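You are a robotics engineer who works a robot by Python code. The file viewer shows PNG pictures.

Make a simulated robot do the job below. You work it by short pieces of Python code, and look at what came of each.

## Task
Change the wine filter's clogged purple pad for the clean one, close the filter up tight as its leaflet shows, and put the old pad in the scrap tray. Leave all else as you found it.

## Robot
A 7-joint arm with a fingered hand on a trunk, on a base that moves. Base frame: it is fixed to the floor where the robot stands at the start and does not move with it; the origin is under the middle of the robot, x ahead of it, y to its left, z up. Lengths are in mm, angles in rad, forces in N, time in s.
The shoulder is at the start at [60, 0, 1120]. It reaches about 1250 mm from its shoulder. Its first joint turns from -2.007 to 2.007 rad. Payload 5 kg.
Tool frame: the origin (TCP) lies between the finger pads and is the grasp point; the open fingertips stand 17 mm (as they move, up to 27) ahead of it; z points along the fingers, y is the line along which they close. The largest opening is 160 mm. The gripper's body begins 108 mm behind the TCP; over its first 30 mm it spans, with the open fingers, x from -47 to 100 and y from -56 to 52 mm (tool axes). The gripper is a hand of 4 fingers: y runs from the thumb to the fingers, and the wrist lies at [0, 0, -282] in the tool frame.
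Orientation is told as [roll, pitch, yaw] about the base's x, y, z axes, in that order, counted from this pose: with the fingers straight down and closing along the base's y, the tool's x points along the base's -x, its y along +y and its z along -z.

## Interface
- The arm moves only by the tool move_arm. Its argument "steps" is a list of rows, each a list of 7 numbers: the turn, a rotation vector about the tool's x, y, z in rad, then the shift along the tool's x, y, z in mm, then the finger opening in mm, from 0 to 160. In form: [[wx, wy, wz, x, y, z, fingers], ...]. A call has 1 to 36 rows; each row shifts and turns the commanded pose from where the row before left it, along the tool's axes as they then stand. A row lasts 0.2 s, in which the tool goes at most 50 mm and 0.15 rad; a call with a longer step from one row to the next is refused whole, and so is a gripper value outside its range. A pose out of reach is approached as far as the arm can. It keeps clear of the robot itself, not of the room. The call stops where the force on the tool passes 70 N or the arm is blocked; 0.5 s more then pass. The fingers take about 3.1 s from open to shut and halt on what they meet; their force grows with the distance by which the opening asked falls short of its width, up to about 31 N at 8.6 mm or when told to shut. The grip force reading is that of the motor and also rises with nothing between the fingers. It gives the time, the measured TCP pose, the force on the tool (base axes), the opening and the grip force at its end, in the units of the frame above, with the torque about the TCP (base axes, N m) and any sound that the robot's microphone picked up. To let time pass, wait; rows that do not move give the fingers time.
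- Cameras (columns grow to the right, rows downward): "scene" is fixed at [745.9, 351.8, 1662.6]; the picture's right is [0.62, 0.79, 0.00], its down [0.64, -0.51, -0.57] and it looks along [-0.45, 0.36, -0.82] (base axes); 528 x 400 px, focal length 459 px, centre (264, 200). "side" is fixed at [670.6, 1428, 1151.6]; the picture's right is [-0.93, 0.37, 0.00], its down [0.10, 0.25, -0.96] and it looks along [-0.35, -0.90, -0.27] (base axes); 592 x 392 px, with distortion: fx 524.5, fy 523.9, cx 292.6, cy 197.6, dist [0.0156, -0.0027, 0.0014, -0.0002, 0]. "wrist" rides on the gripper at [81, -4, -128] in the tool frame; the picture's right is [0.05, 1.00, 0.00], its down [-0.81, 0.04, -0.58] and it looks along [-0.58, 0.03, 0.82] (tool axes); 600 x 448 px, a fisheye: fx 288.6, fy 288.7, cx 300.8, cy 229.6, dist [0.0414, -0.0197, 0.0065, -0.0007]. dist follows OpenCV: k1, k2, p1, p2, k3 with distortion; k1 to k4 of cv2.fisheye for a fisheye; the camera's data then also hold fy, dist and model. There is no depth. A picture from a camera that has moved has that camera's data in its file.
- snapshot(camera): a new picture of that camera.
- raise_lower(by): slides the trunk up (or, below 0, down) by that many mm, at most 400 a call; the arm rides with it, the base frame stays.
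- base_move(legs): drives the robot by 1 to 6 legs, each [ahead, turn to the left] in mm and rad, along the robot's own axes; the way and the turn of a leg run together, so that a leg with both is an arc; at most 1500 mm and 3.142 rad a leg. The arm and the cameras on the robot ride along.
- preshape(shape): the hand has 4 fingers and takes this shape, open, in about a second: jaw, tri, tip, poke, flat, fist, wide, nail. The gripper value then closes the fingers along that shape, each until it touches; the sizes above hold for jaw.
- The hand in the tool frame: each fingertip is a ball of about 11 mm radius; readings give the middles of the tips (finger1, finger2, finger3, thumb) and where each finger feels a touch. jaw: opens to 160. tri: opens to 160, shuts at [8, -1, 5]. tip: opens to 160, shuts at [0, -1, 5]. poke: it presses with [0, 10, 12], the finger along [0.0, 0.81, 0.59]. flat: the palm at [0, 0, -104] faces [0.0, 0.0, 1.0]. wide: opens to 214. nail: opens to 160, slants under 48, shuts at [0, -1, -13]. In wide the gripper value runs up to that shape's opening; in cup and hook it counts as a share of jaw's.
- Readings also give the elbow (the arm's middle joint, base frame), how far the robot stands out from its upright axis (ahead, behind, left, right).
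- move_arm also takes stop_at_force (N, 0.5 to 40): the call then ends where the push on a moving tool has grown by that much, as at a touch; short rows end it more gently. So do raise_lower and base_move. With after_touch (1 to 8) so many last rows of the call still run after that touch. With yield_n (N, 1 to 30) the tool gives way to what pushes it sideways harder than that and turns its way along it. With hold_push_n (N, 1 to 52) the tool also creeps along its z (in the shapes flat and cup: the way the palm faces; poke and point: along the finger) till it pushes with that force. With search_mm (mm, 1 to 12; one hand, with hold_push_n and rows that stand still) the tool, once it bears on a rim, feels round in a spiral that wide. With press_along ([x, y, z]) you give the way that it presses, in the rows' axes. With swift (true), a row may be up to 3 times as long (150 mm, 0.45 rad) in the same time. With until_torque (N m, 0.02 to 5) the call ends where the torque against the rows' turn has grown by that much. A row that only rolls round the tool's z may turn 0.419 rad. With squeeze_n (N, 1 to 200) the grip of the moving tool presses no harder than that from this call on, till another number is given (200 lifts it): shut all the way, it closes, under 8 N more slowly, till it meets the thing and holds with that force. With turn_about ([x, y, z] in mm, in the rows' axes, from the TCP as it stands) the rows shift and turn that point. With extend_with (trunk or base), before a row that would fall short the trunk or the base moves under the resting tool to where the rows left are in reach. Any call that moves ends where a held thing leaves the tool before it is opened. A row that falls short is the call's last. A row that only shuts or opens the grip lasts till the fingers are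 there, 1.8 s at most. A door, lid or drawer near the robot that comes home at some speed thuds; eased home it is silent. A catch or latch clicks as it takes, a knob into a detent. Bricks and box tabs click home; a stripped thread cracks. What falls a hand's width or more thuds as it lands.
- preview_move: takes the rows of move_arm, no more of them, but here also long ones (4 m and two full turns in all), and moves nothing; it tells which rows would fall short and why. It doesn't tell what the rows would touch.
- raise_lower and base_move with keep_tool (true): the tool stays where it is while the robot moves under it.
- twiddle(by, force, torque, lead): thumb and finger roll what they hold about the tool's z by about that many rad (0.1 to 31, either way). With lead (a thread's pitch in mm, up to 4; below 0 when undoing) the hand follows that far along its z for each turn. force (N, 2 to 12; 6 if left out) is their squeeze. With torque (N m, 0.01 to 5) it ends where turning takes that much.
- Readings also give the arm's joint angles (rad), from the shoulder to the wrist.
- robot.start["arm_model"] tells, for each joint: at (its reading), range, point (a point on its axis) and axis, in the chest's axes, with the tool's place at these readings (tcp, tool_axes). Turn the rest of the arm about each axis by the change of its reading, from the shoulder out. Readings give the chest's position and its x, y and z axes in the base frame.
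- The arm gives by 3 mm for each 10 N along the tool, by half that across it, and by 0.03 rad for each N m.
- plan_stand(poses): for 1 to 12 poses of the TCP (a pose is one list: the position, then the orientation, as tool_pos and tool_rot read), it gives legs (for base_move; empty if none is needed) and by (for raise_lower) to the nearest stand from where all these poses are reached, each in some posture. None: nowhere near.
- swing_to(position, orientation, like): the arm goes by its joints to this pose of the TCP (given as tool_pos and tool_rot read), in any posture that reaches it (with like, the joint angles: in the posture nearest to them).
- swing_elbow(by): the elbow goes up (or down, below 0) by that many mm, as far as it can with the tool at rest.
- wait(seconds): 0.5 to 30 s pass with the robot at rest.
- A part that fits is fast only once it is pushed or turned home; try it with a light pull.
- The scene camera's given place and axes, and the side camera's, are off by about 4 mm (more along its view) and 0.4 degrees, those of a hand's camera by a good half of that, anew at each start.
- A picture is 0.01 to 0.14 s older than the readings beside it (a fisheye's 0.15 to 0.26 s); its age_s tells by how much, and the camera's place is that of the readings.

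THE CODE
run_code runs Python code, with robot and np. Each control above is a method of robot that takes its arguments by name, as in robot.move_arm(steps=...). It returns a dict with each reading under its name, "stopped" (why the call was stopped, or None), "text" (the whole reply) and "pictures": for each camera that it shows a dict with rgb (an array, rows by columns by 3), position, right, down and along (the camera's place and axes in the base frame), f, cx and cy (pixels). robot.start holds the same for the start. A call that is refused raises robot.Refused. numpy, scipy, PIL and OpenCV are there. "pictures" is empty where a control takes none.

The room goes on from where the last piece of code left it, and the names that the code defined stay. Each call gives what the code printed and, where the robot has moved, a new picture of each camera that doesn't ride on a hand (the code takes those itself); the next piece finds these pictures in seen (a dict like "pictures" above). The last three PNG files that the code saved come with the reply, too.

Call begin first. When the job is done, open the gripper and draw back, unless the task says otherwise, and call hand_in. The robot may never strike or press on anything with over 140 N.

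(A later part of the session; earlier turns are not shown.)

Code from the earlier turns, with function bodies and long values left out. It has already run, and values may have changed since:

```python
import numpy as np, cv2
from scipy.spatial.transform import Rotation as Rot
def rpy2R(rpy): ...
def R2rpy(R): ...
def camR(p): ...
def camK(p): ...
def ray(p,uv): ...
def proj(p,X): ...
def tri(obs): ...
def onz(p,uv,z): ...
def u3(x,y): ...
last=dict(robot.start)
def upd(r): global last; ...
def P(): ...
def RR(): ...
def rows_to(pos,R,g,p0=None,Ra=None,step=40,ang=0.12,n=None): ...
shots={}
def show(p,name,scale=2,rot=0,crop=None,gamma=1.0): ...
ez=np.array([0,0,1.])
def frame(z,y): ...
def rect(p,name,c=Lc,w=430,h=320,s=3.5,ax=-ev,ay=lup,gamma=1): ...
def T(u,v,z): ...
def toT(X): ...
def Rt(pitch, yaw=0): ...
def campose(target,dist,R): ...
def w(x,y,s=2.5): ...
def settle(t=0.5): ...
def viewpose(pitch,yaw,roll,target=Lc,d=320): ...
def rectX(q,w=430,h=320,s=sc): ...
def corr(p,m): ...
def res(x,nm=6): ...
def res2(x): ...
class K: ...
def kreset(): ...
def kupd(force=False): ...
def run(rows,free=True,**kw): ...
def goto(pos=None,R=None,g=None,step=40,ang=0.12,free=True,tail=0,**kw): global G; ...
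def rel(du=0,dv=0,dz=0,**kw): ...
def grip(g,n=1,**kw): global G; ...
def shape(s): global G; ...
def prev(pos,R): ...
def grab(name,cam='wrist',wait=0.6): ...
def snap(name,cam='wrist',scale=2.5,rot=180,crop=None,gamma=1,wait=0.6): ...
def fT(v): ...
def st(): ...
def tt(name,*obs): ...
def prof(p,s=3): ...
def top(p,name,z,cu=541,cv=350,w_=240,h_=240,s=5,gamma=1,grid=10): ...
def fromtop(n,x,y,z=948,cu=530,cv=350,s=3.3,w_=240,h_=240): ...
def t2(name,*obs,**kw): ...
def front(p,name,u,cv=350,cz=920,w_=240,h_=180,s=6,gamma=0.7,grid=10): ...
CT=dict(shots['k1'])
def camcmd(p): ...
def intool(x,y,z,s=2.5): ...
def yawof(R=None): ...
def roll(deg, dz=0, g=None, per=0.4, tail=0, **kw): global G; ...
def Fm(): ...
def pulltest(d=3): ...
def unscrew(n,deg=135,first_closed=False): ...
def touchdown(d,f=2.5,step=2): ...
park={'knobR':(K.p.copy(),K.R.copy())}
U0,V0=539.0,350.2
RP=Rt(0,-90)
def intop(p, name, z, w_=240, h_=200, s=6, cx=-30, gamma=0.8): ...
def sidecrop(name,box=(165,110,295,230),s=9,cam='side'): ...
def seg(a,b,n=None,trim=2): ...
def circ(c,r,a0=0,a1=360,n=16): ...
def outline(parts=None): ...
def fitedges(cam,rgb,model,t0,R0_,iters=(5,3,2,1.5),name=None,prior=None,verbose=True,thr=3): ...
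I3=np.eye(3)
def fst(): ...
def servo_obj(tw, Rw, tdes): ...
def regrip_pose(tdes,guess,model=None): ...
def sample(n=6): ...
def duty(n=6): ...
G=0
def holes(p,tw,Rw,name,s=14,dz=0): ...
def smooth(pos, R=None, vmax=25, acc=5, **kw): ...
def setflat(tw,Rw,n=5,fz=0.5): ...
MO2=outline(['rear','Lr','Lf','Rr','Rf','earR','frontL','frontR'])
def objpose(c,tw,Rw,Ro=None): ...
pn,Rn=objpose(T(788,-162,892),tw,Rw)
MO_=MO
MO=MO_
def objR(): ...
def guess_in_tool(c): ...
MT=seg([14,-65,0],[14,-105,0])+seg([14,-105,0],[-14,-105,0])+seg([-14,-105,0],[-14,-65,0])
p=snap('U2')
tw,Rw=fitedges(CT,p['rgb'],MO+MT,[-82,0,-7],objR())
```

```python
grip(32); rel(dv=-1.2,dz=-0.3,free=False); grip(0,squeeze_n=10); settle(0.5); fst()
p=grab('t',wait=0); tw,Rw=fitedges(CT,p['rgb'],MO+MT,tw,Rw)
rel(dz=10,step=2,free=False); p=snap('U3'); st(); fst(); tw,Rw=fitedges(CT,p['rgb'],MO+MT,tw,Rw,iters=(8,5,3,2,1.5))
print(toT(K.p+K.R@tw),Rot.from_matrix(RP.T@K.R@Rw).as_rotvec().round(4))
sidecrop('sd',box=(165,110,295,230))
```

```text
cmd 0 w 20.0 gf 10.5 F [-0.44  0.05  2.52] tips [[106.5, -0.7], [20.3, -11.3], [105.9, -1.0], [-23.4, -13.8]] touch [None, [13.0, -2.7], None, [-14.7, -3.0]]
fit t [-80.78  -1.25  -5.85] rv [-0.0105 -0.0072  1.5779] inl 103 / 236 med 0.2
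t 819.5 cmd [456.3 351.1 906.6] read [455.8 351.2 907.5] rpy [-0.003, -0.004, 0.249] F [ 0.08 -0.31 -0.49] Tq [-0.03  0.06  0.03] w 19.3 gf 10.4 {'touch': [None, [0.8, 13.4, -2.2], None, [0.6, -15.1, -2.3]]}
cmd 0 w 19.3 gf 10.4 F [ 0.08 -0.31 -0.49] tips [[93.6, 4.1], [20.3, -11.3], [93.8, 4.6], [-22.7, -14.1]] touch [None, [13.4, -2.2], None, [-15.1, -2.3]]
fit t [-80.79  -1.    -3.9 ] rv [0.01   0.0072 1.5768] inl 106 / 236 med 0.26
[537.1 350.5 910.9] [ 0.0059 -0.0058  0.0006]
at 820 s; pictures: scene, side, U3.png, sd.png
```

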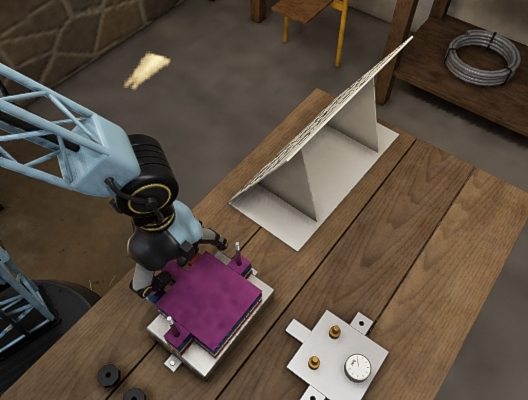

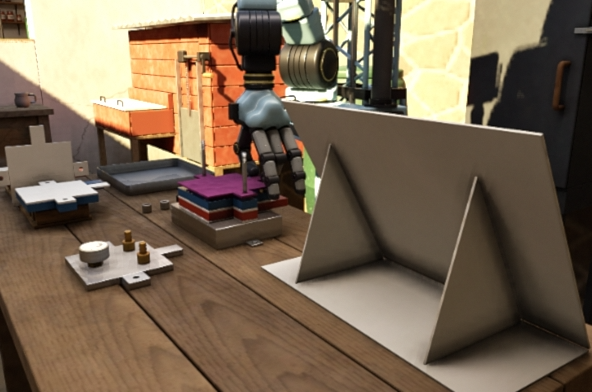

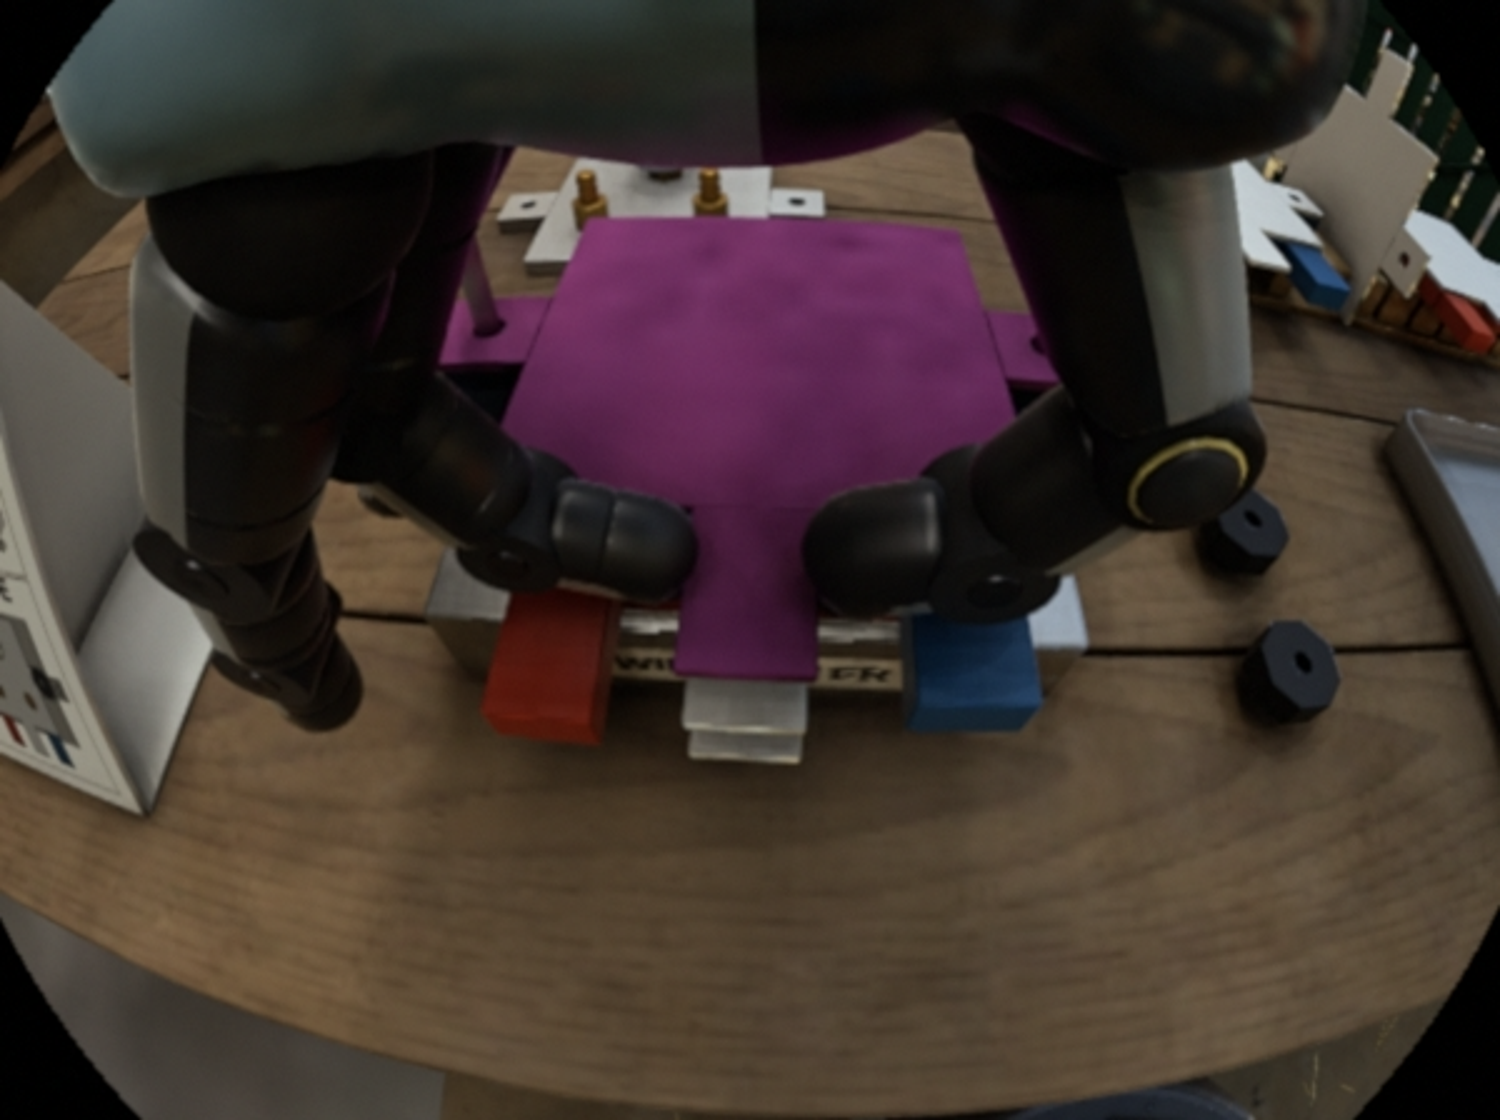

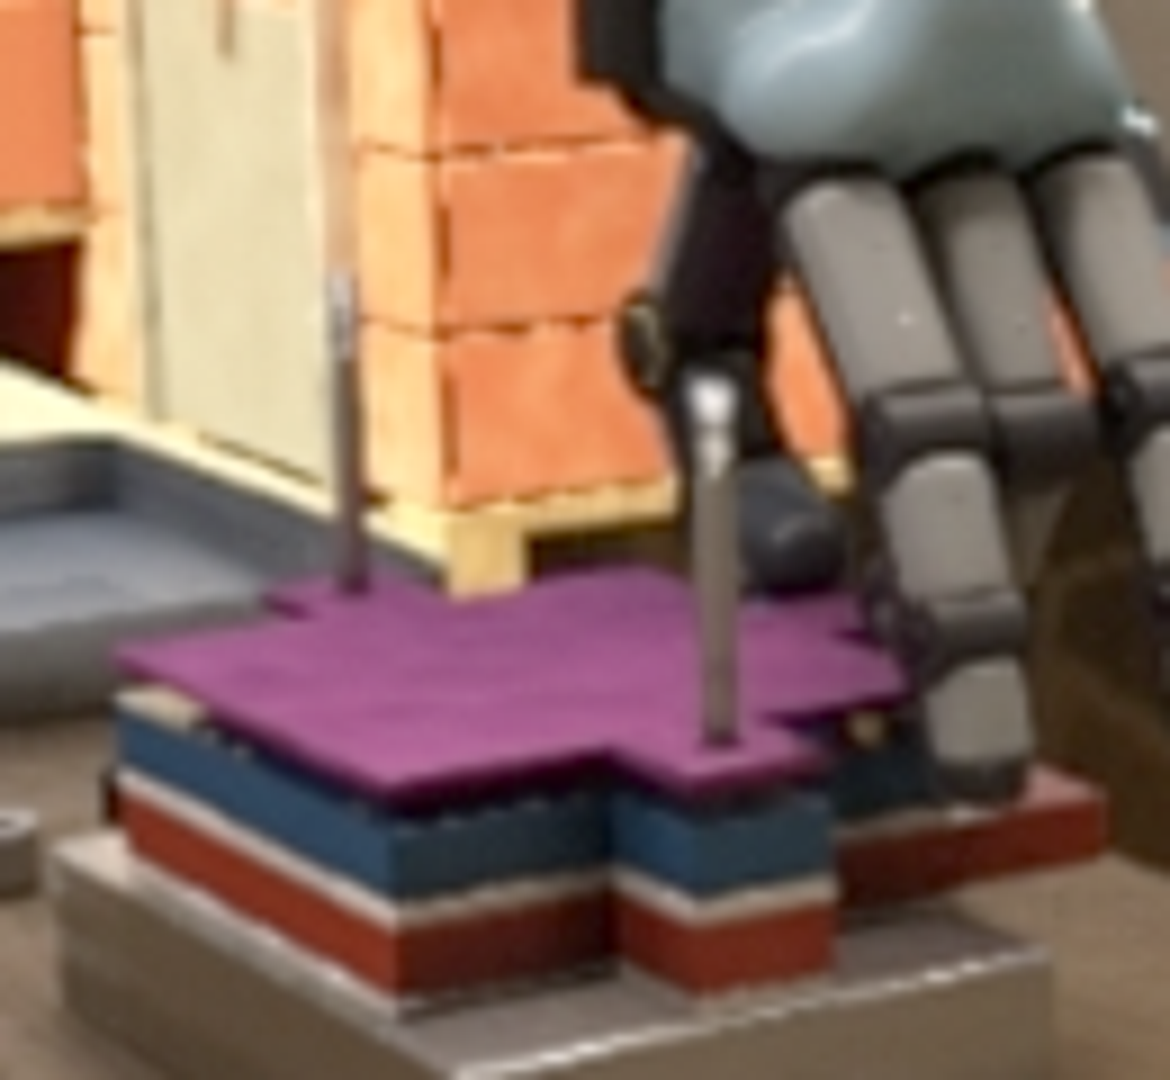

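```python
for i in range(4):
    r=rel(dz=22,step=3,free=False,stop_at_force=2.5); p=grab('t'); print(toT(K.p),fT(Fm()),fT(last['wrist_torque']),last['gripper_width'],last['fingertips'][2])
    tw,Rw=fitedges(CT,p['rgb'],MO+MT,tw,Rw,iters=(8,5,3,2,1.5))
    if r['stopped'] or abs(tw[2]+4)>6: break
show(p,'U4',2.5,180); sidecrop('sd',box=(165,90,295,210))
```

```text
[456.3 351.1 928.6] [-0.42  0.1  -0.39] [-0.02  0.03  0.06] 19.5 [-30.9, 93.8, 4.6]
fit t [-80.83  -1.29  -2.06] rv [0.0241 0.0258 1.5744] inl 112 / 236 med 0.24
[456.3 351.1 950.6] [ 0.09  0.05 -0.91] [ 0.01  0.02 -0.01] 19.4 [-30.9, 93.8, 4.6]
fit t [-91.46  -3.88   5.37] rv [-0.0782 -0.0255  1.6299] inl 52 / 236 med 0.4
at 825 s; pictures: scene, side, U4.png, sd.png
```

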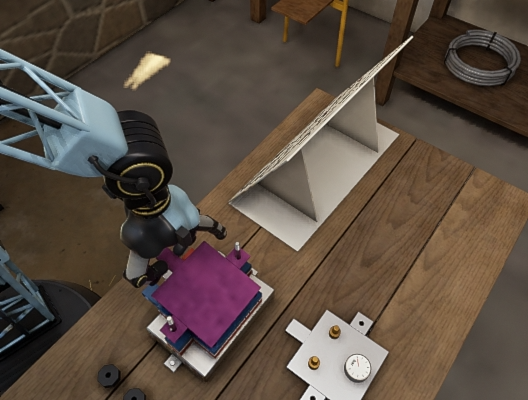

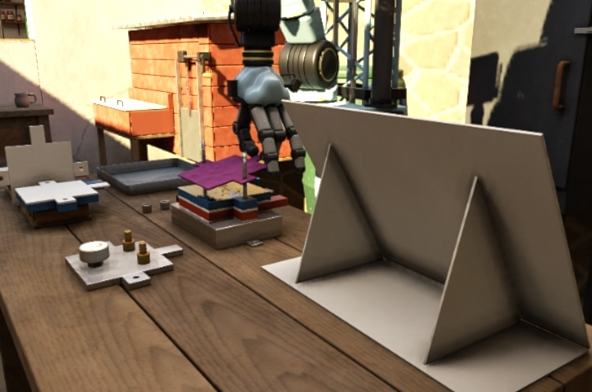

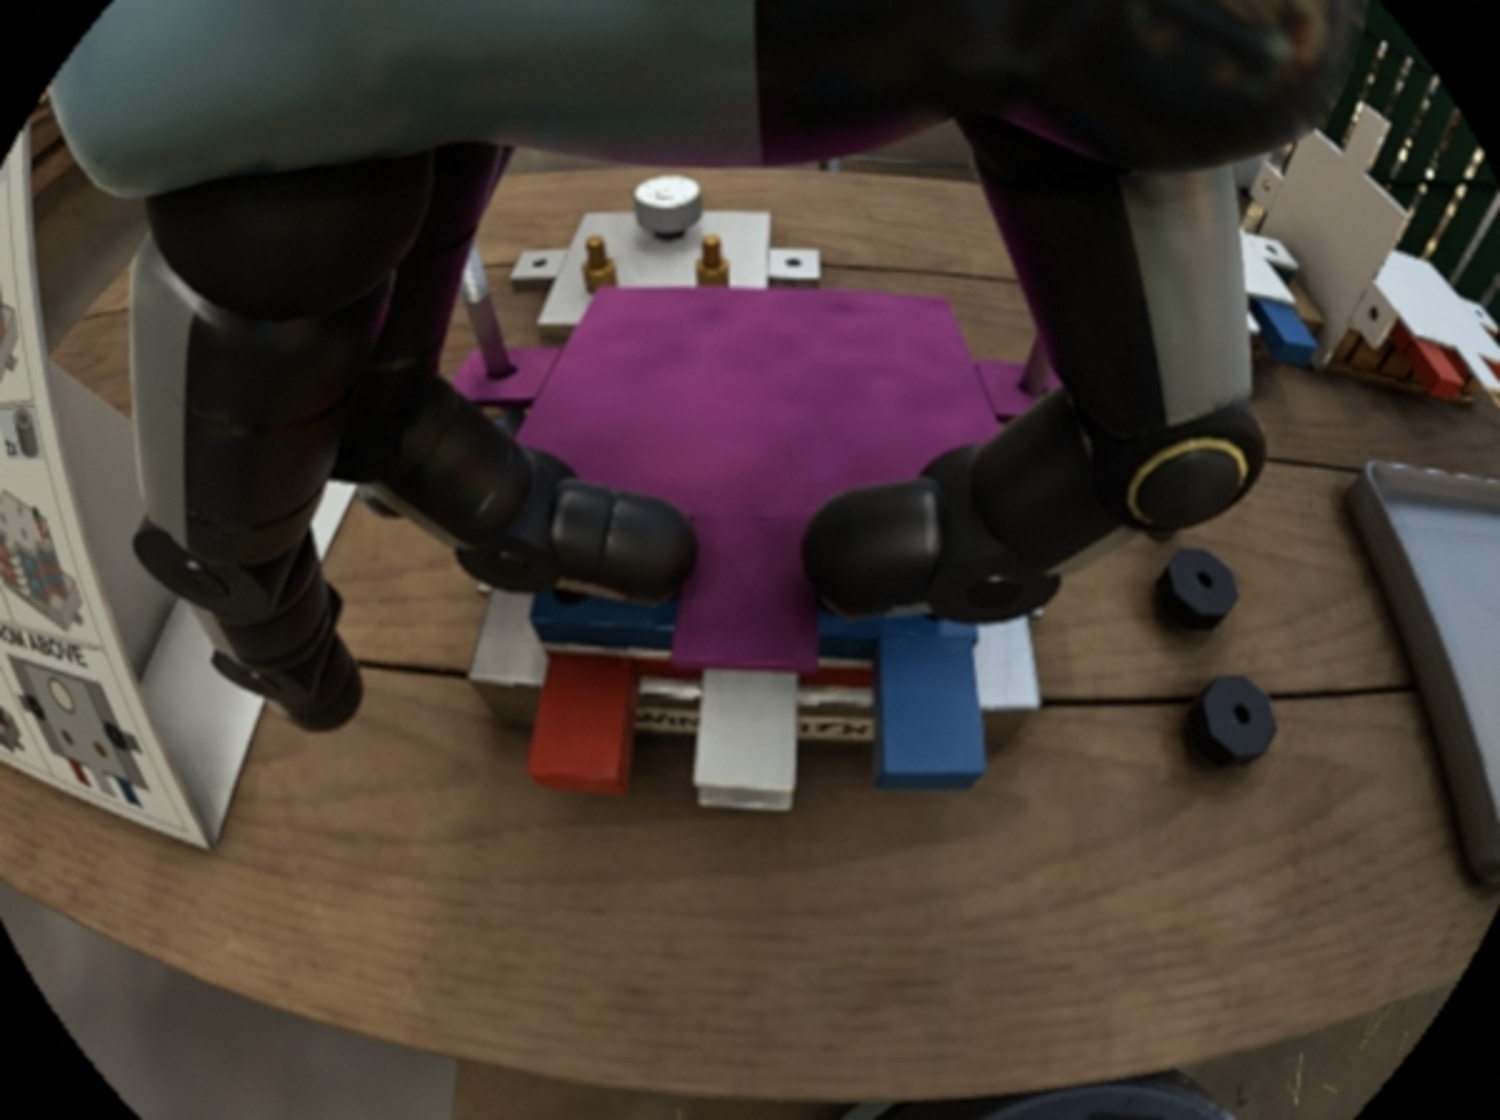

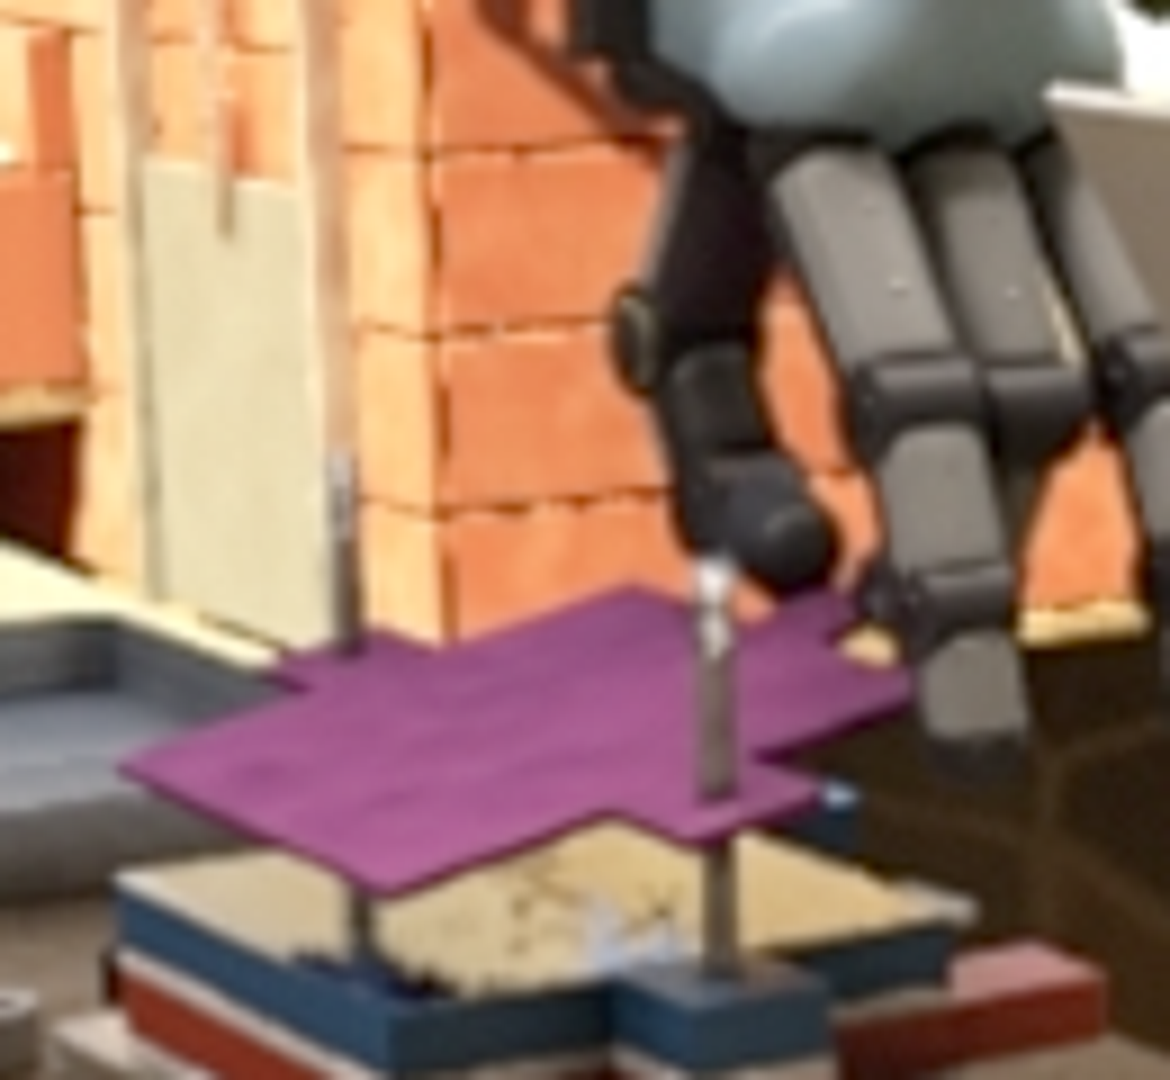

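```python
Rg=Rot.from_rotvec([0,0.24,0]).as_matrix()@objR(); tg=np.array([0,-1.3,-4])+Rg@np.array([0,81,0])
tw,Rw=fitedges(CT,p['rgb'],MO+MT,tg,Rg,iters=(8,5,3,2,1.5),name='fit')
print(toT(K.p+K.R@tw),Rot.from_matrix(RP.T@K.R@Rw).as_rotvec().round(4))
```

```text
fit t [-79.85  -1.35  12.55] rv [0.1487 0.1477 1.5753] inl 96 / 236 med 0.28
[536.2 350.1 938.5] [ 0.1834 -0.0051  0.0045]
at 825 s; pictures: fit.png
```

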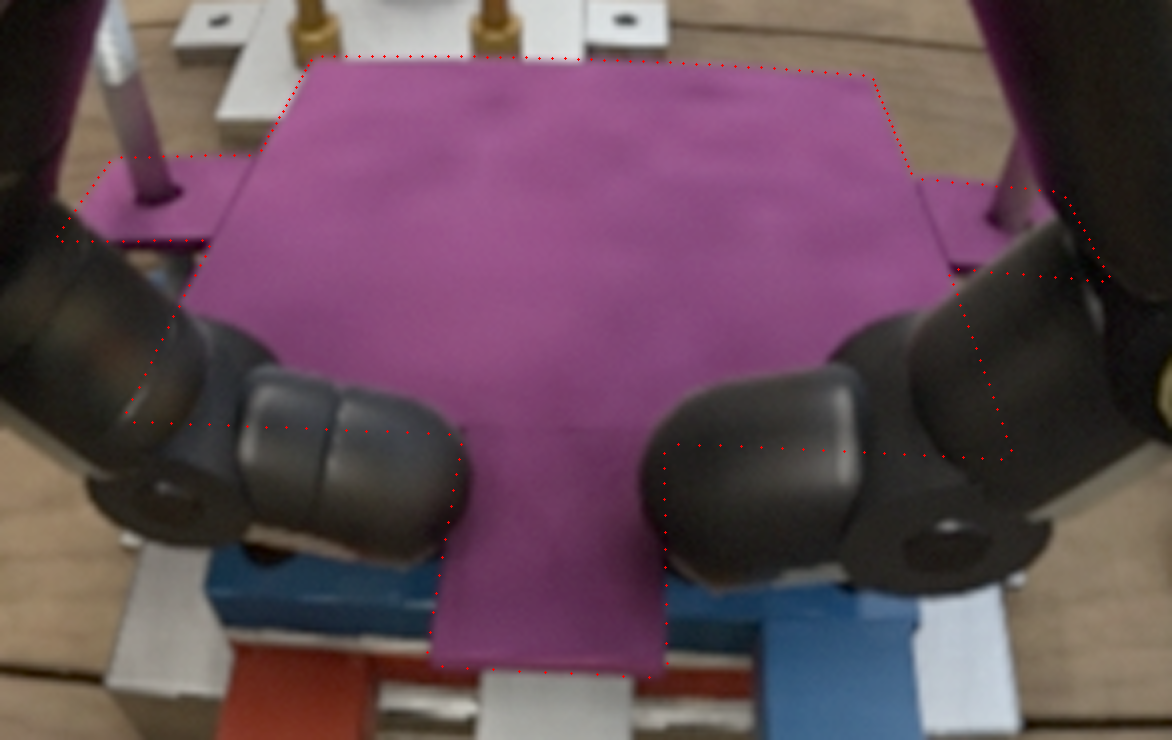

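```python
def objmove(c,tw,Rw,Ro=None,n=None,**kw):
    # move so that the held object goes on a straight line to centre c, attitude Ro
    Ro=RP if Ro is None else Ro
    c0=K.p+K.R@tw; Ro0=K.R@Rw; rv=Rot.from_matrix(Ro@Ro0.T).as_rotvec(); c=np.array(c,float)
    n=n or int(max(1,np.ceil(np.linalg.norm(c-c0)/3),np.ceil(np.linalg.norm(rv)/0.02)))
    rows=[];pp,Rp=K.p.copy(),K.R.copy()
    for i in range(1,n+1):
        Rn=Rot.from_rotvec(rv*i/n).as_matrix()@Ro0@Rw.T; pn=c0+(c-c0)*i/n-Rn@tw
        rows.append([*map(float,Rot.from_matrix(Rp.T@Rn).as_rotvec()),*map(float,Rp.T@(pn-pp)),float(G)]); pp,Rp=pn,Rn
    for i in range(0,n,36):
        r=run(rows[i:i+36],**kw)
        if r['stopped']: break
    return r
def rep(tw,Rw): print('   obj',toT(K.p+K.R@tw),Rot.from_matrix(RP.T@K.R@Rw).as_rotvec().round(4),'F',fT(Fm()),'Tq',fT(last['wrist_torque']),'w',last['gripper_width'])
MP=MO+MT
objmove(T(537.7,350.5,939),tw,Rw,free=False); grip(0,squeeze_n=15)
p=grab('t'); tw,Rw=fitedges(CT,p['rgb'],MP,tw,Rw,iters=(8,5,3,2,1.5)); rep(tw,Rw)
for z in(951,963,975,990,1002):
    objmove(T(537.7,350.5,z),tw,Rw,free=False)
    p=grab('t'); t_,R_=fitedges(CT,p['rgb'],MP,tw,Rw,iters=(8,5,3,2,1.5)); rep(t_,R_)
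    d=np.linalg.norm(t_-tw); tw,Rw=t_,R_
    if d>5: break
show(p,'U5',2.5,180); sidecrop('sd',box=(165,90,295,210))
```

```text
fit t [-79.95  -1.34  14.96] rv [0.1843 0.1357 1.5772] inl 100 / 236 med 0.19
   obj [538.2 350.5 936.7] [ 0.0149 -0.0299  0.0057] F [-0.07 -0.22 -0.72] Tq [-0.02  0.07 -0.01] w 18.0
fit t [-79.    -1.17  14.79] rv [0.1949 0.1381 1.5733] inl 117 / 236 med 0.2
   obj [536.7 350.7 951. ] [ 0.0082 -0.0056 -0.0029] F [-0.11  0.29 -0.21] Tq [-0.01  0.03  0.02] w 17.9
fit t [-79.31  -1.11  14.78] rv [0.1908 0.1382 1.573 ] inl 113 / 236 med 0.22
   obj [538.  350.6 963.1] [-0.0024  0.0026 -0.0008] F [ 0.04 -0.08 -0.39] Tq [-0.03  0.02  0.01] w 18.0
fit t [-80.55  -1.15  15.35] rv [0.1982 0.1486 1.5714] inl 120 / 236 med 0.2
   obj [539.  350.5 974.7] [ 0.0113  0.0017 -0.0012] F [-0.09  0.24 -0.48] Tq [ 0.01 -0.01 -0.01] w 18.0
fit t [-80.45  -1.1   15.32] rv [0.1996 0.1478 1.5712] inl 125 / 236 med 0.2
   obj [537.6 350.5 990. ] [ 0.0004 -0.0014 -0.0001] F [-0.05  0.08 -0.57] Tq [-0.01  0.03 -0.01] w 18.0
fit t [-80.19  -1.24  15.07] rv [0.2018 0.1504 1.5689] inl 126 / 236 med 0.17
   obj [ 537.4  350.4 1002.2] [ 0.0031  0.     -0.0022] F [-0.27  0.04 -0.34] Tq [0.03 0.02 0.  ] w 18.0
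at 838 s; pictures: scene, side, U5.png, sd.png
```

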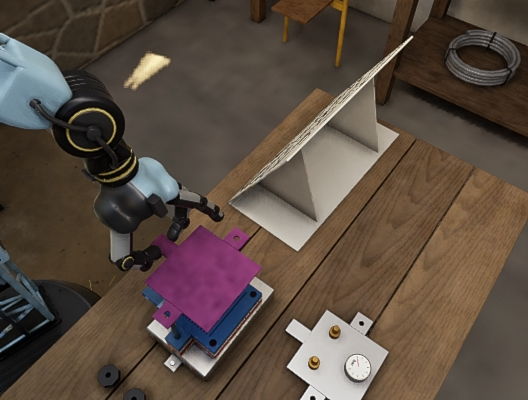

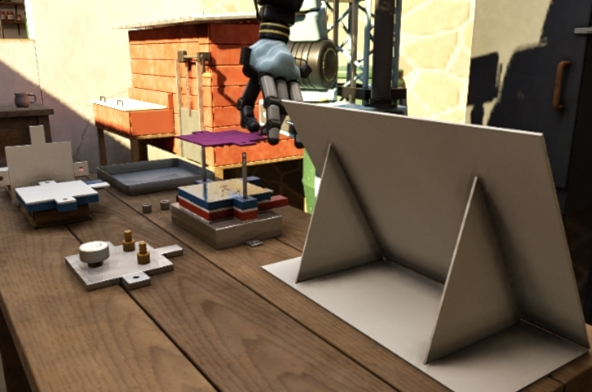

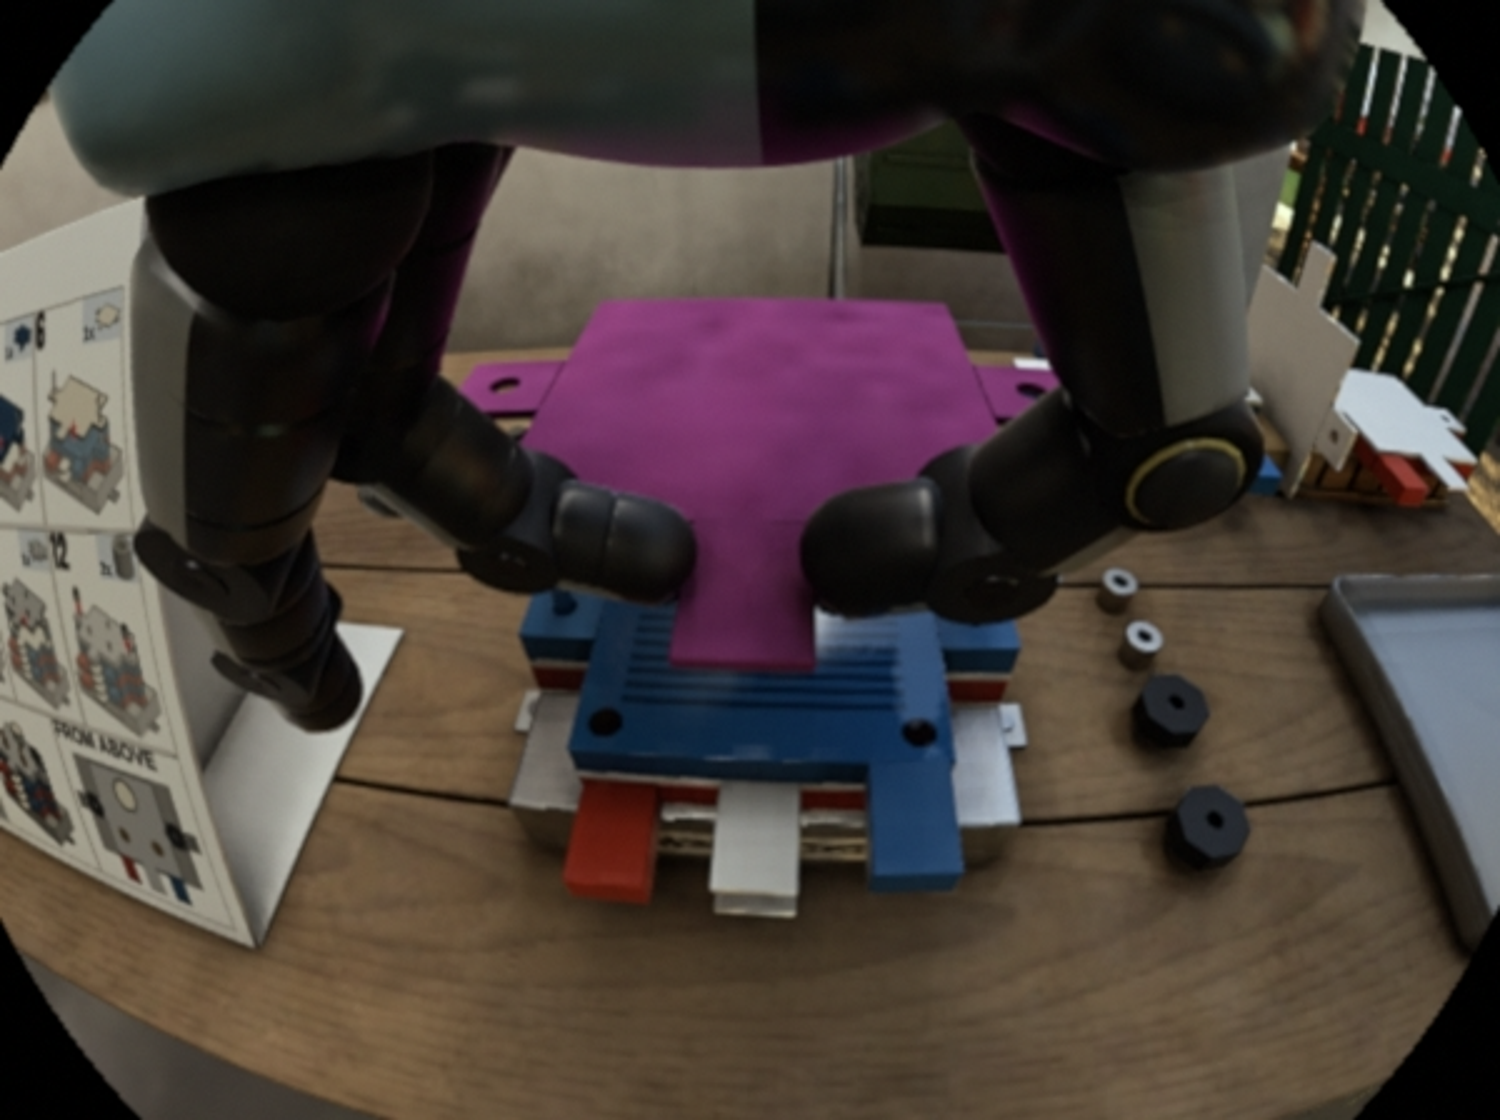

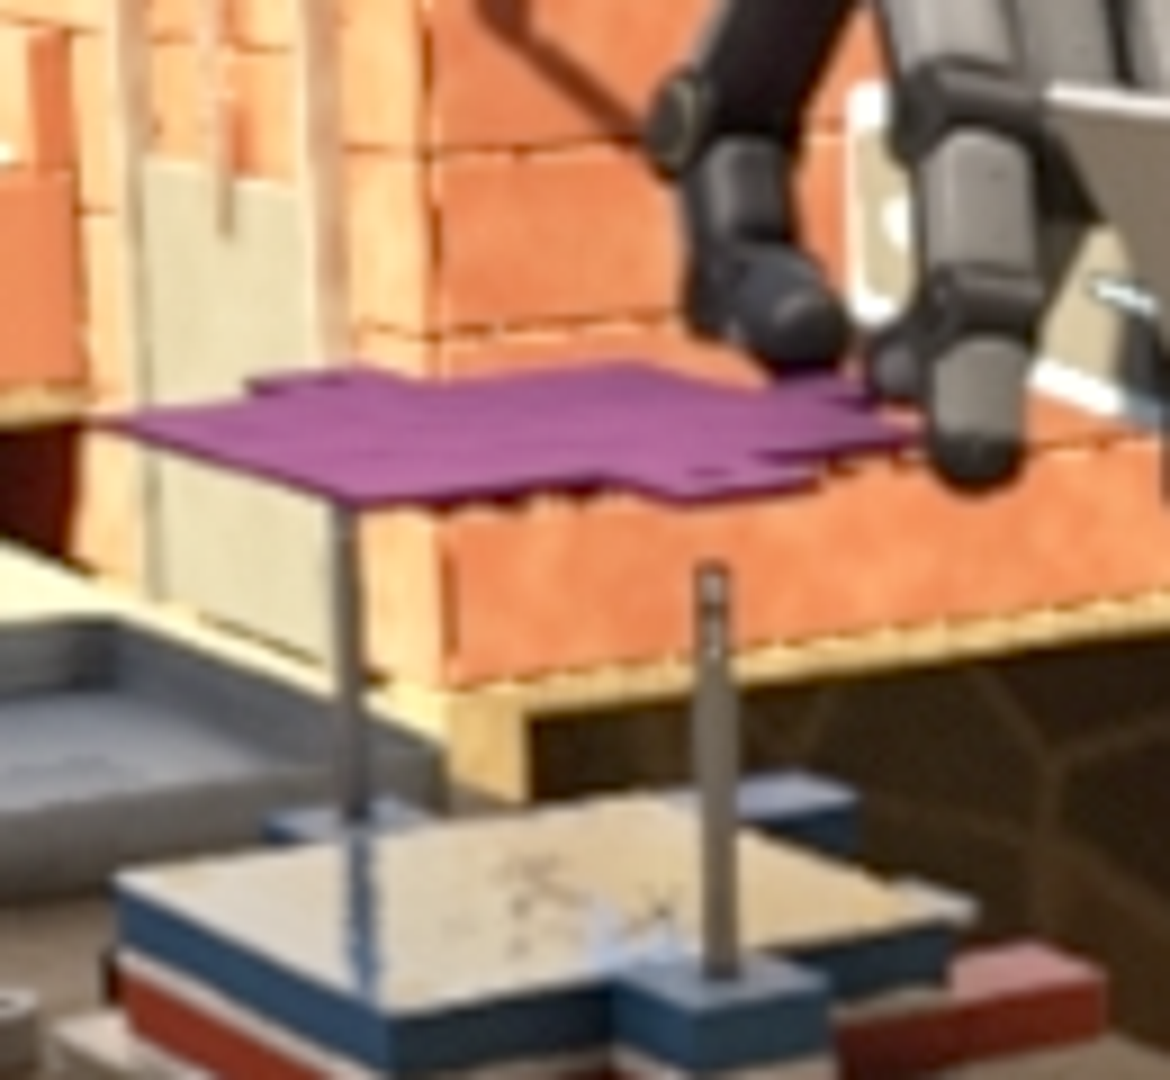

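```python
top(shots['r3'],'tray',843,cu=505,cv=-130,w_=340,h_=320,s=4,grid=10);
tt('trayFL',('r3',1231,601),('r5',1470,581)); tt('trayBL',('r3',900,596),('r5',1160,578)); tt('trayBR',('r3',875,326),('r5',1048,256))
prev(T(445,-135,850),Rt(0,0)); prev(T(445,-135,1010),Rt(0,0))
```

```text
trayFL [378.4   2.8 842.4] [0.3, 0.3]
trayBL [615.1   3.9 841.2] [0.6, 0.6]
trayBR [ 614.2 -242.9  849.9] [1.8, 1.8]
every row is in reach
fingertips at the last pose, as now bent (base frame): [[411.0, 60.0, 845.0], [457.0, -4.0, 860.0], [469.0, 75.0, 844.0], [467.0, -46.0, 863.0]]
every row is in reach
fingertips at the last pose, as now bent (base frame): [[411.0, 60.0, 1005.0], [458.0, -5.0, 1020.0], [470.0, 74.0, 1004.0], [468.0, -47.0, 1023.0]]
at 838 s; pictures: scene, side, tray.png
```

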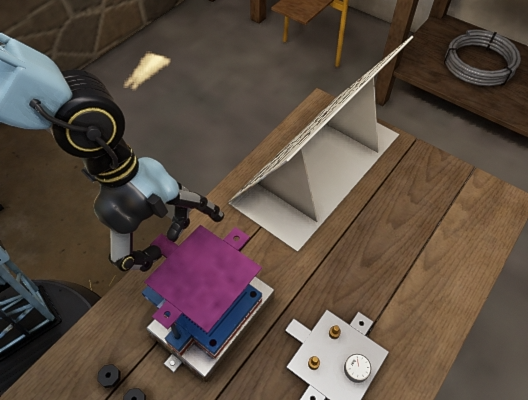

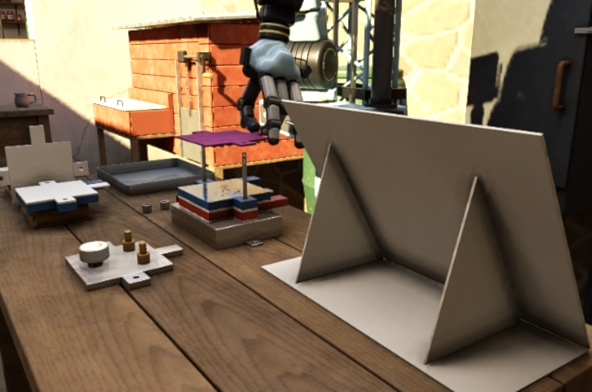

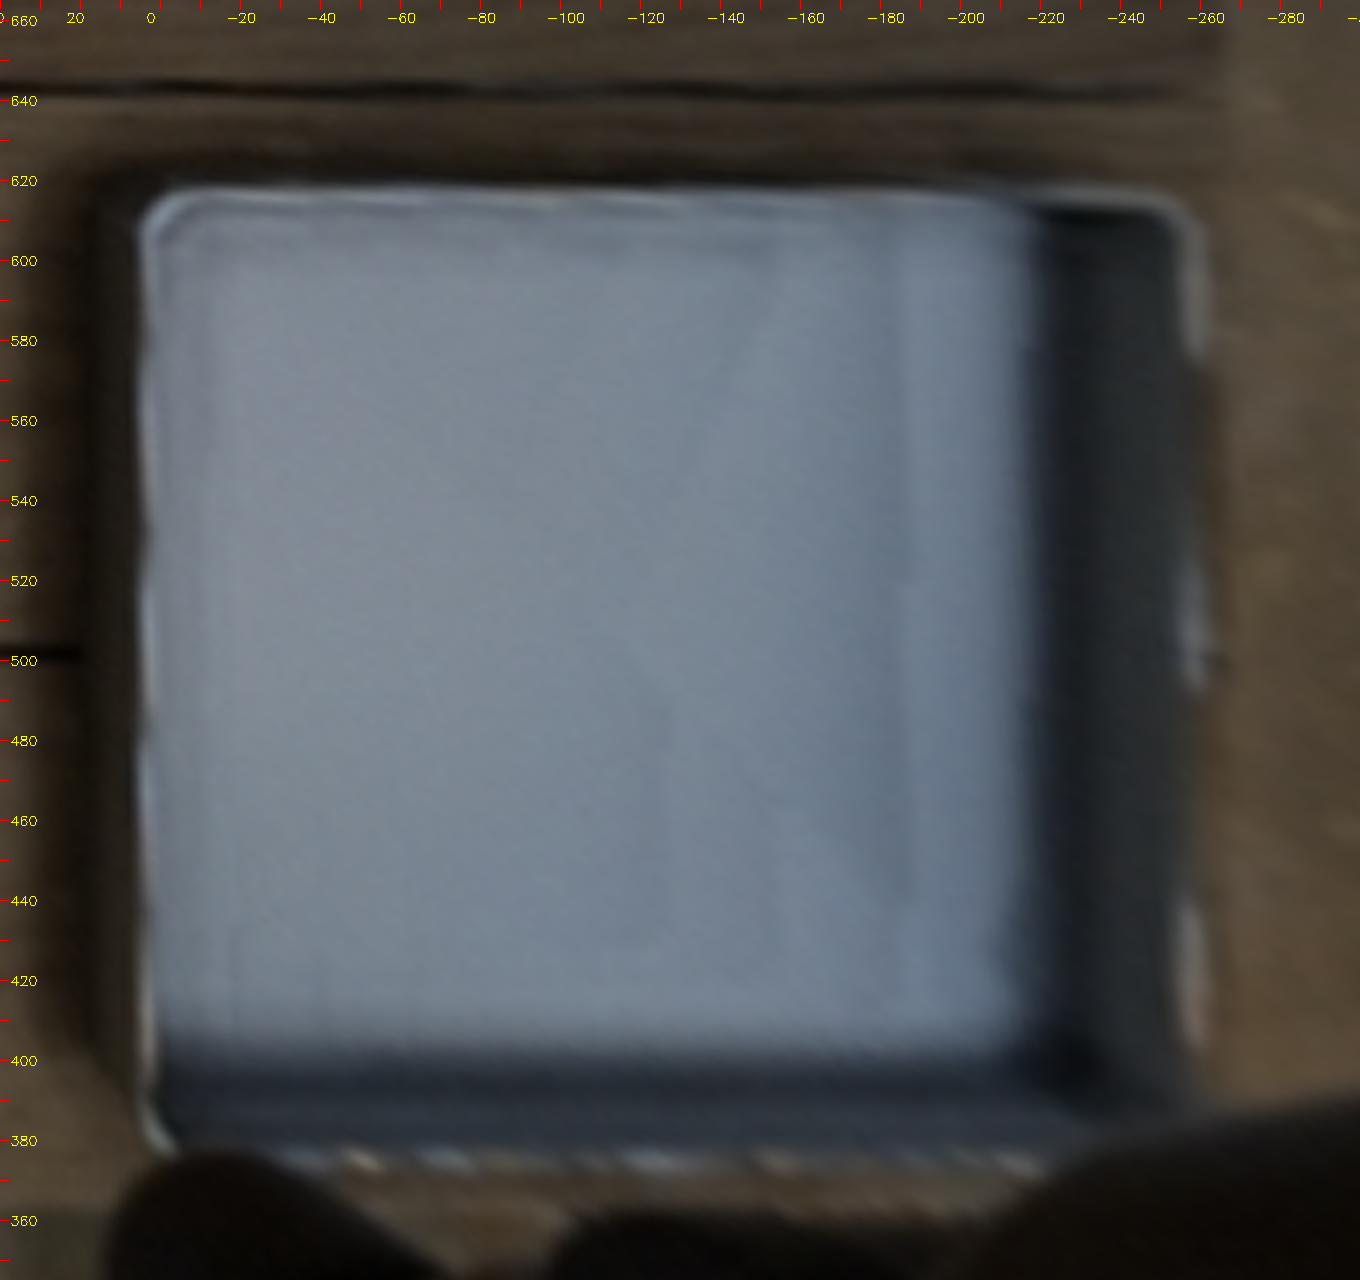

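```python
smooth(K.p+ez*35,vmax=15); smooth(T(456,300,1040),Rt(0,0),vmax=20,acc=3); smooth(T(442,-133,960),Rt(0,0),vmax=25,acc=3); smooth(T(442,-133,880),vmax=15,acc=3)
p=snap('U6'); tw,Rw=fitedges(CT,p['rgb'],MP,tw,Rw,iters=(8,5,3,2,1.5)); rep(tw,Rw); print(last['joint angles'])
```

```text
fit t [-81.34  -0.93  19.19] rv [0.186  0.208  1.5637] inl 122 / 236 med 0.25
   obj [ 523.2 -133.8  860.3] [0.2516 0.0158 0.0043] F [-0.05 -0.12 -0.28] Tq [ 0.01  0.03 -0.03] w 17.7
[0.147, 0.333, 0.098, 2.463, -0.087, 0.349, -1.782]
at 851 s; pictures: scene, side, U6.png
```

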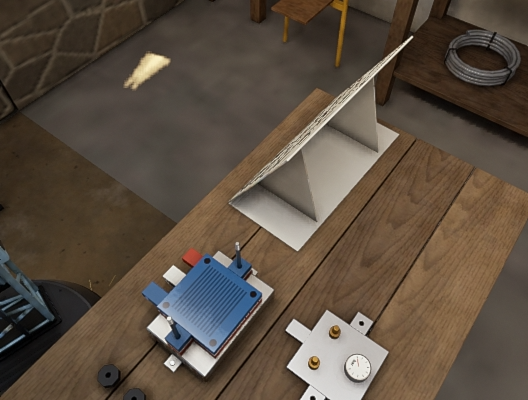

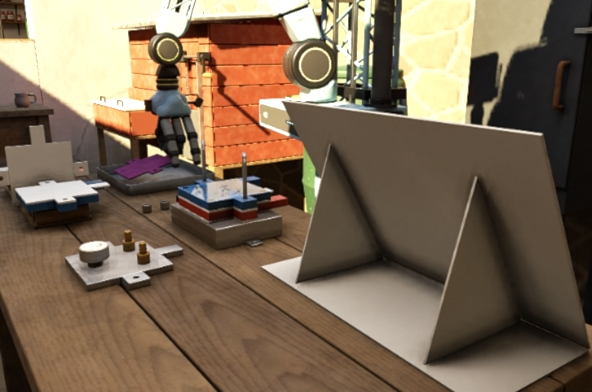

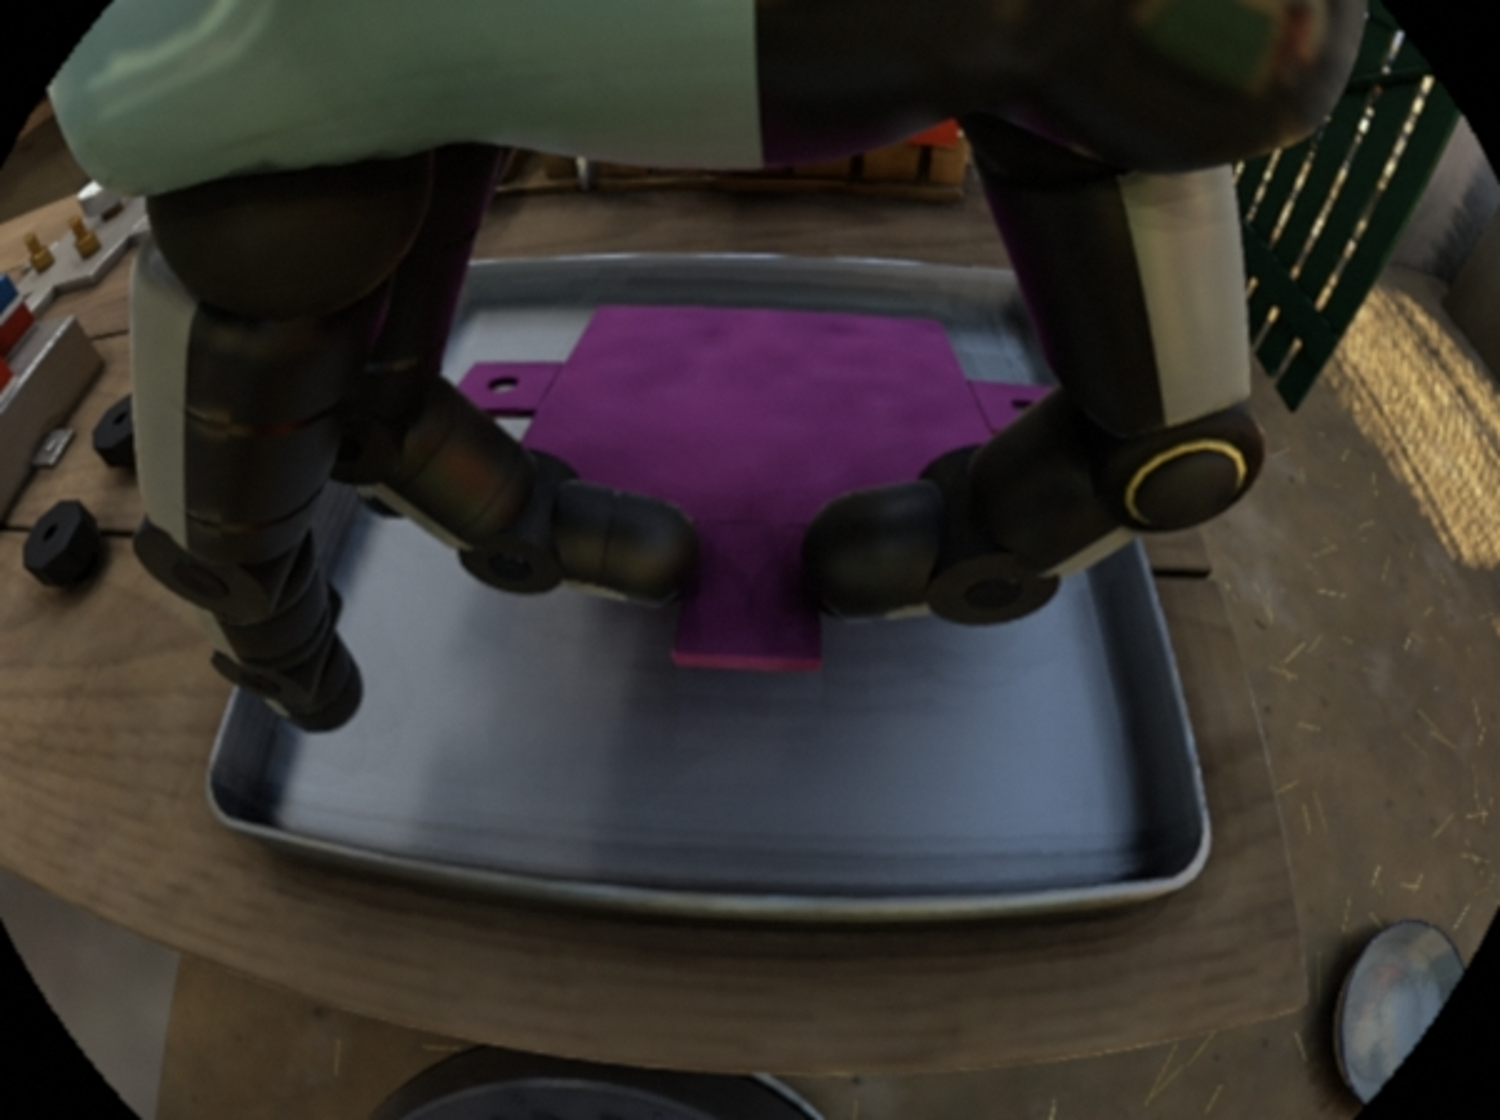

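```python
rel(dz=-17,step=3,free=False,stop_at_force=3); r=rel(dz=-20,du=-4,step=2,free=False,stop_at_force=3); settle(0.5); st()
grip(30); grip(42); settle(0.5); rel(dz=60,step=15); p=snap('U7'); st()
```

```text
t 856.0 cmd [ 437.9 -132.7  842.6] read [ 435.6 -133.   843.8] rpy [0.002, -0.001, 0.24] F [ 0.12 -0.22 -0.45] Tq [ 0.05 -0.01  0.01] w 16.2 gf 14.5 {'touch': [None, [0.4, 12.3, -2.6], None, [1.1, -15.4, -2.4]]}
t 861.1 cmd [ 437.8 -132.6  902.6] read [ 437.3 -132.3  902.7] rpy [0.002, -0.001, 0.24] F [ 0.31 -0.27  0.48] Tq [-0.03 -0.   -0.03] w 40.9 gf 0.2 {}
at 861 s; pictures: scene, side, U7.png
```

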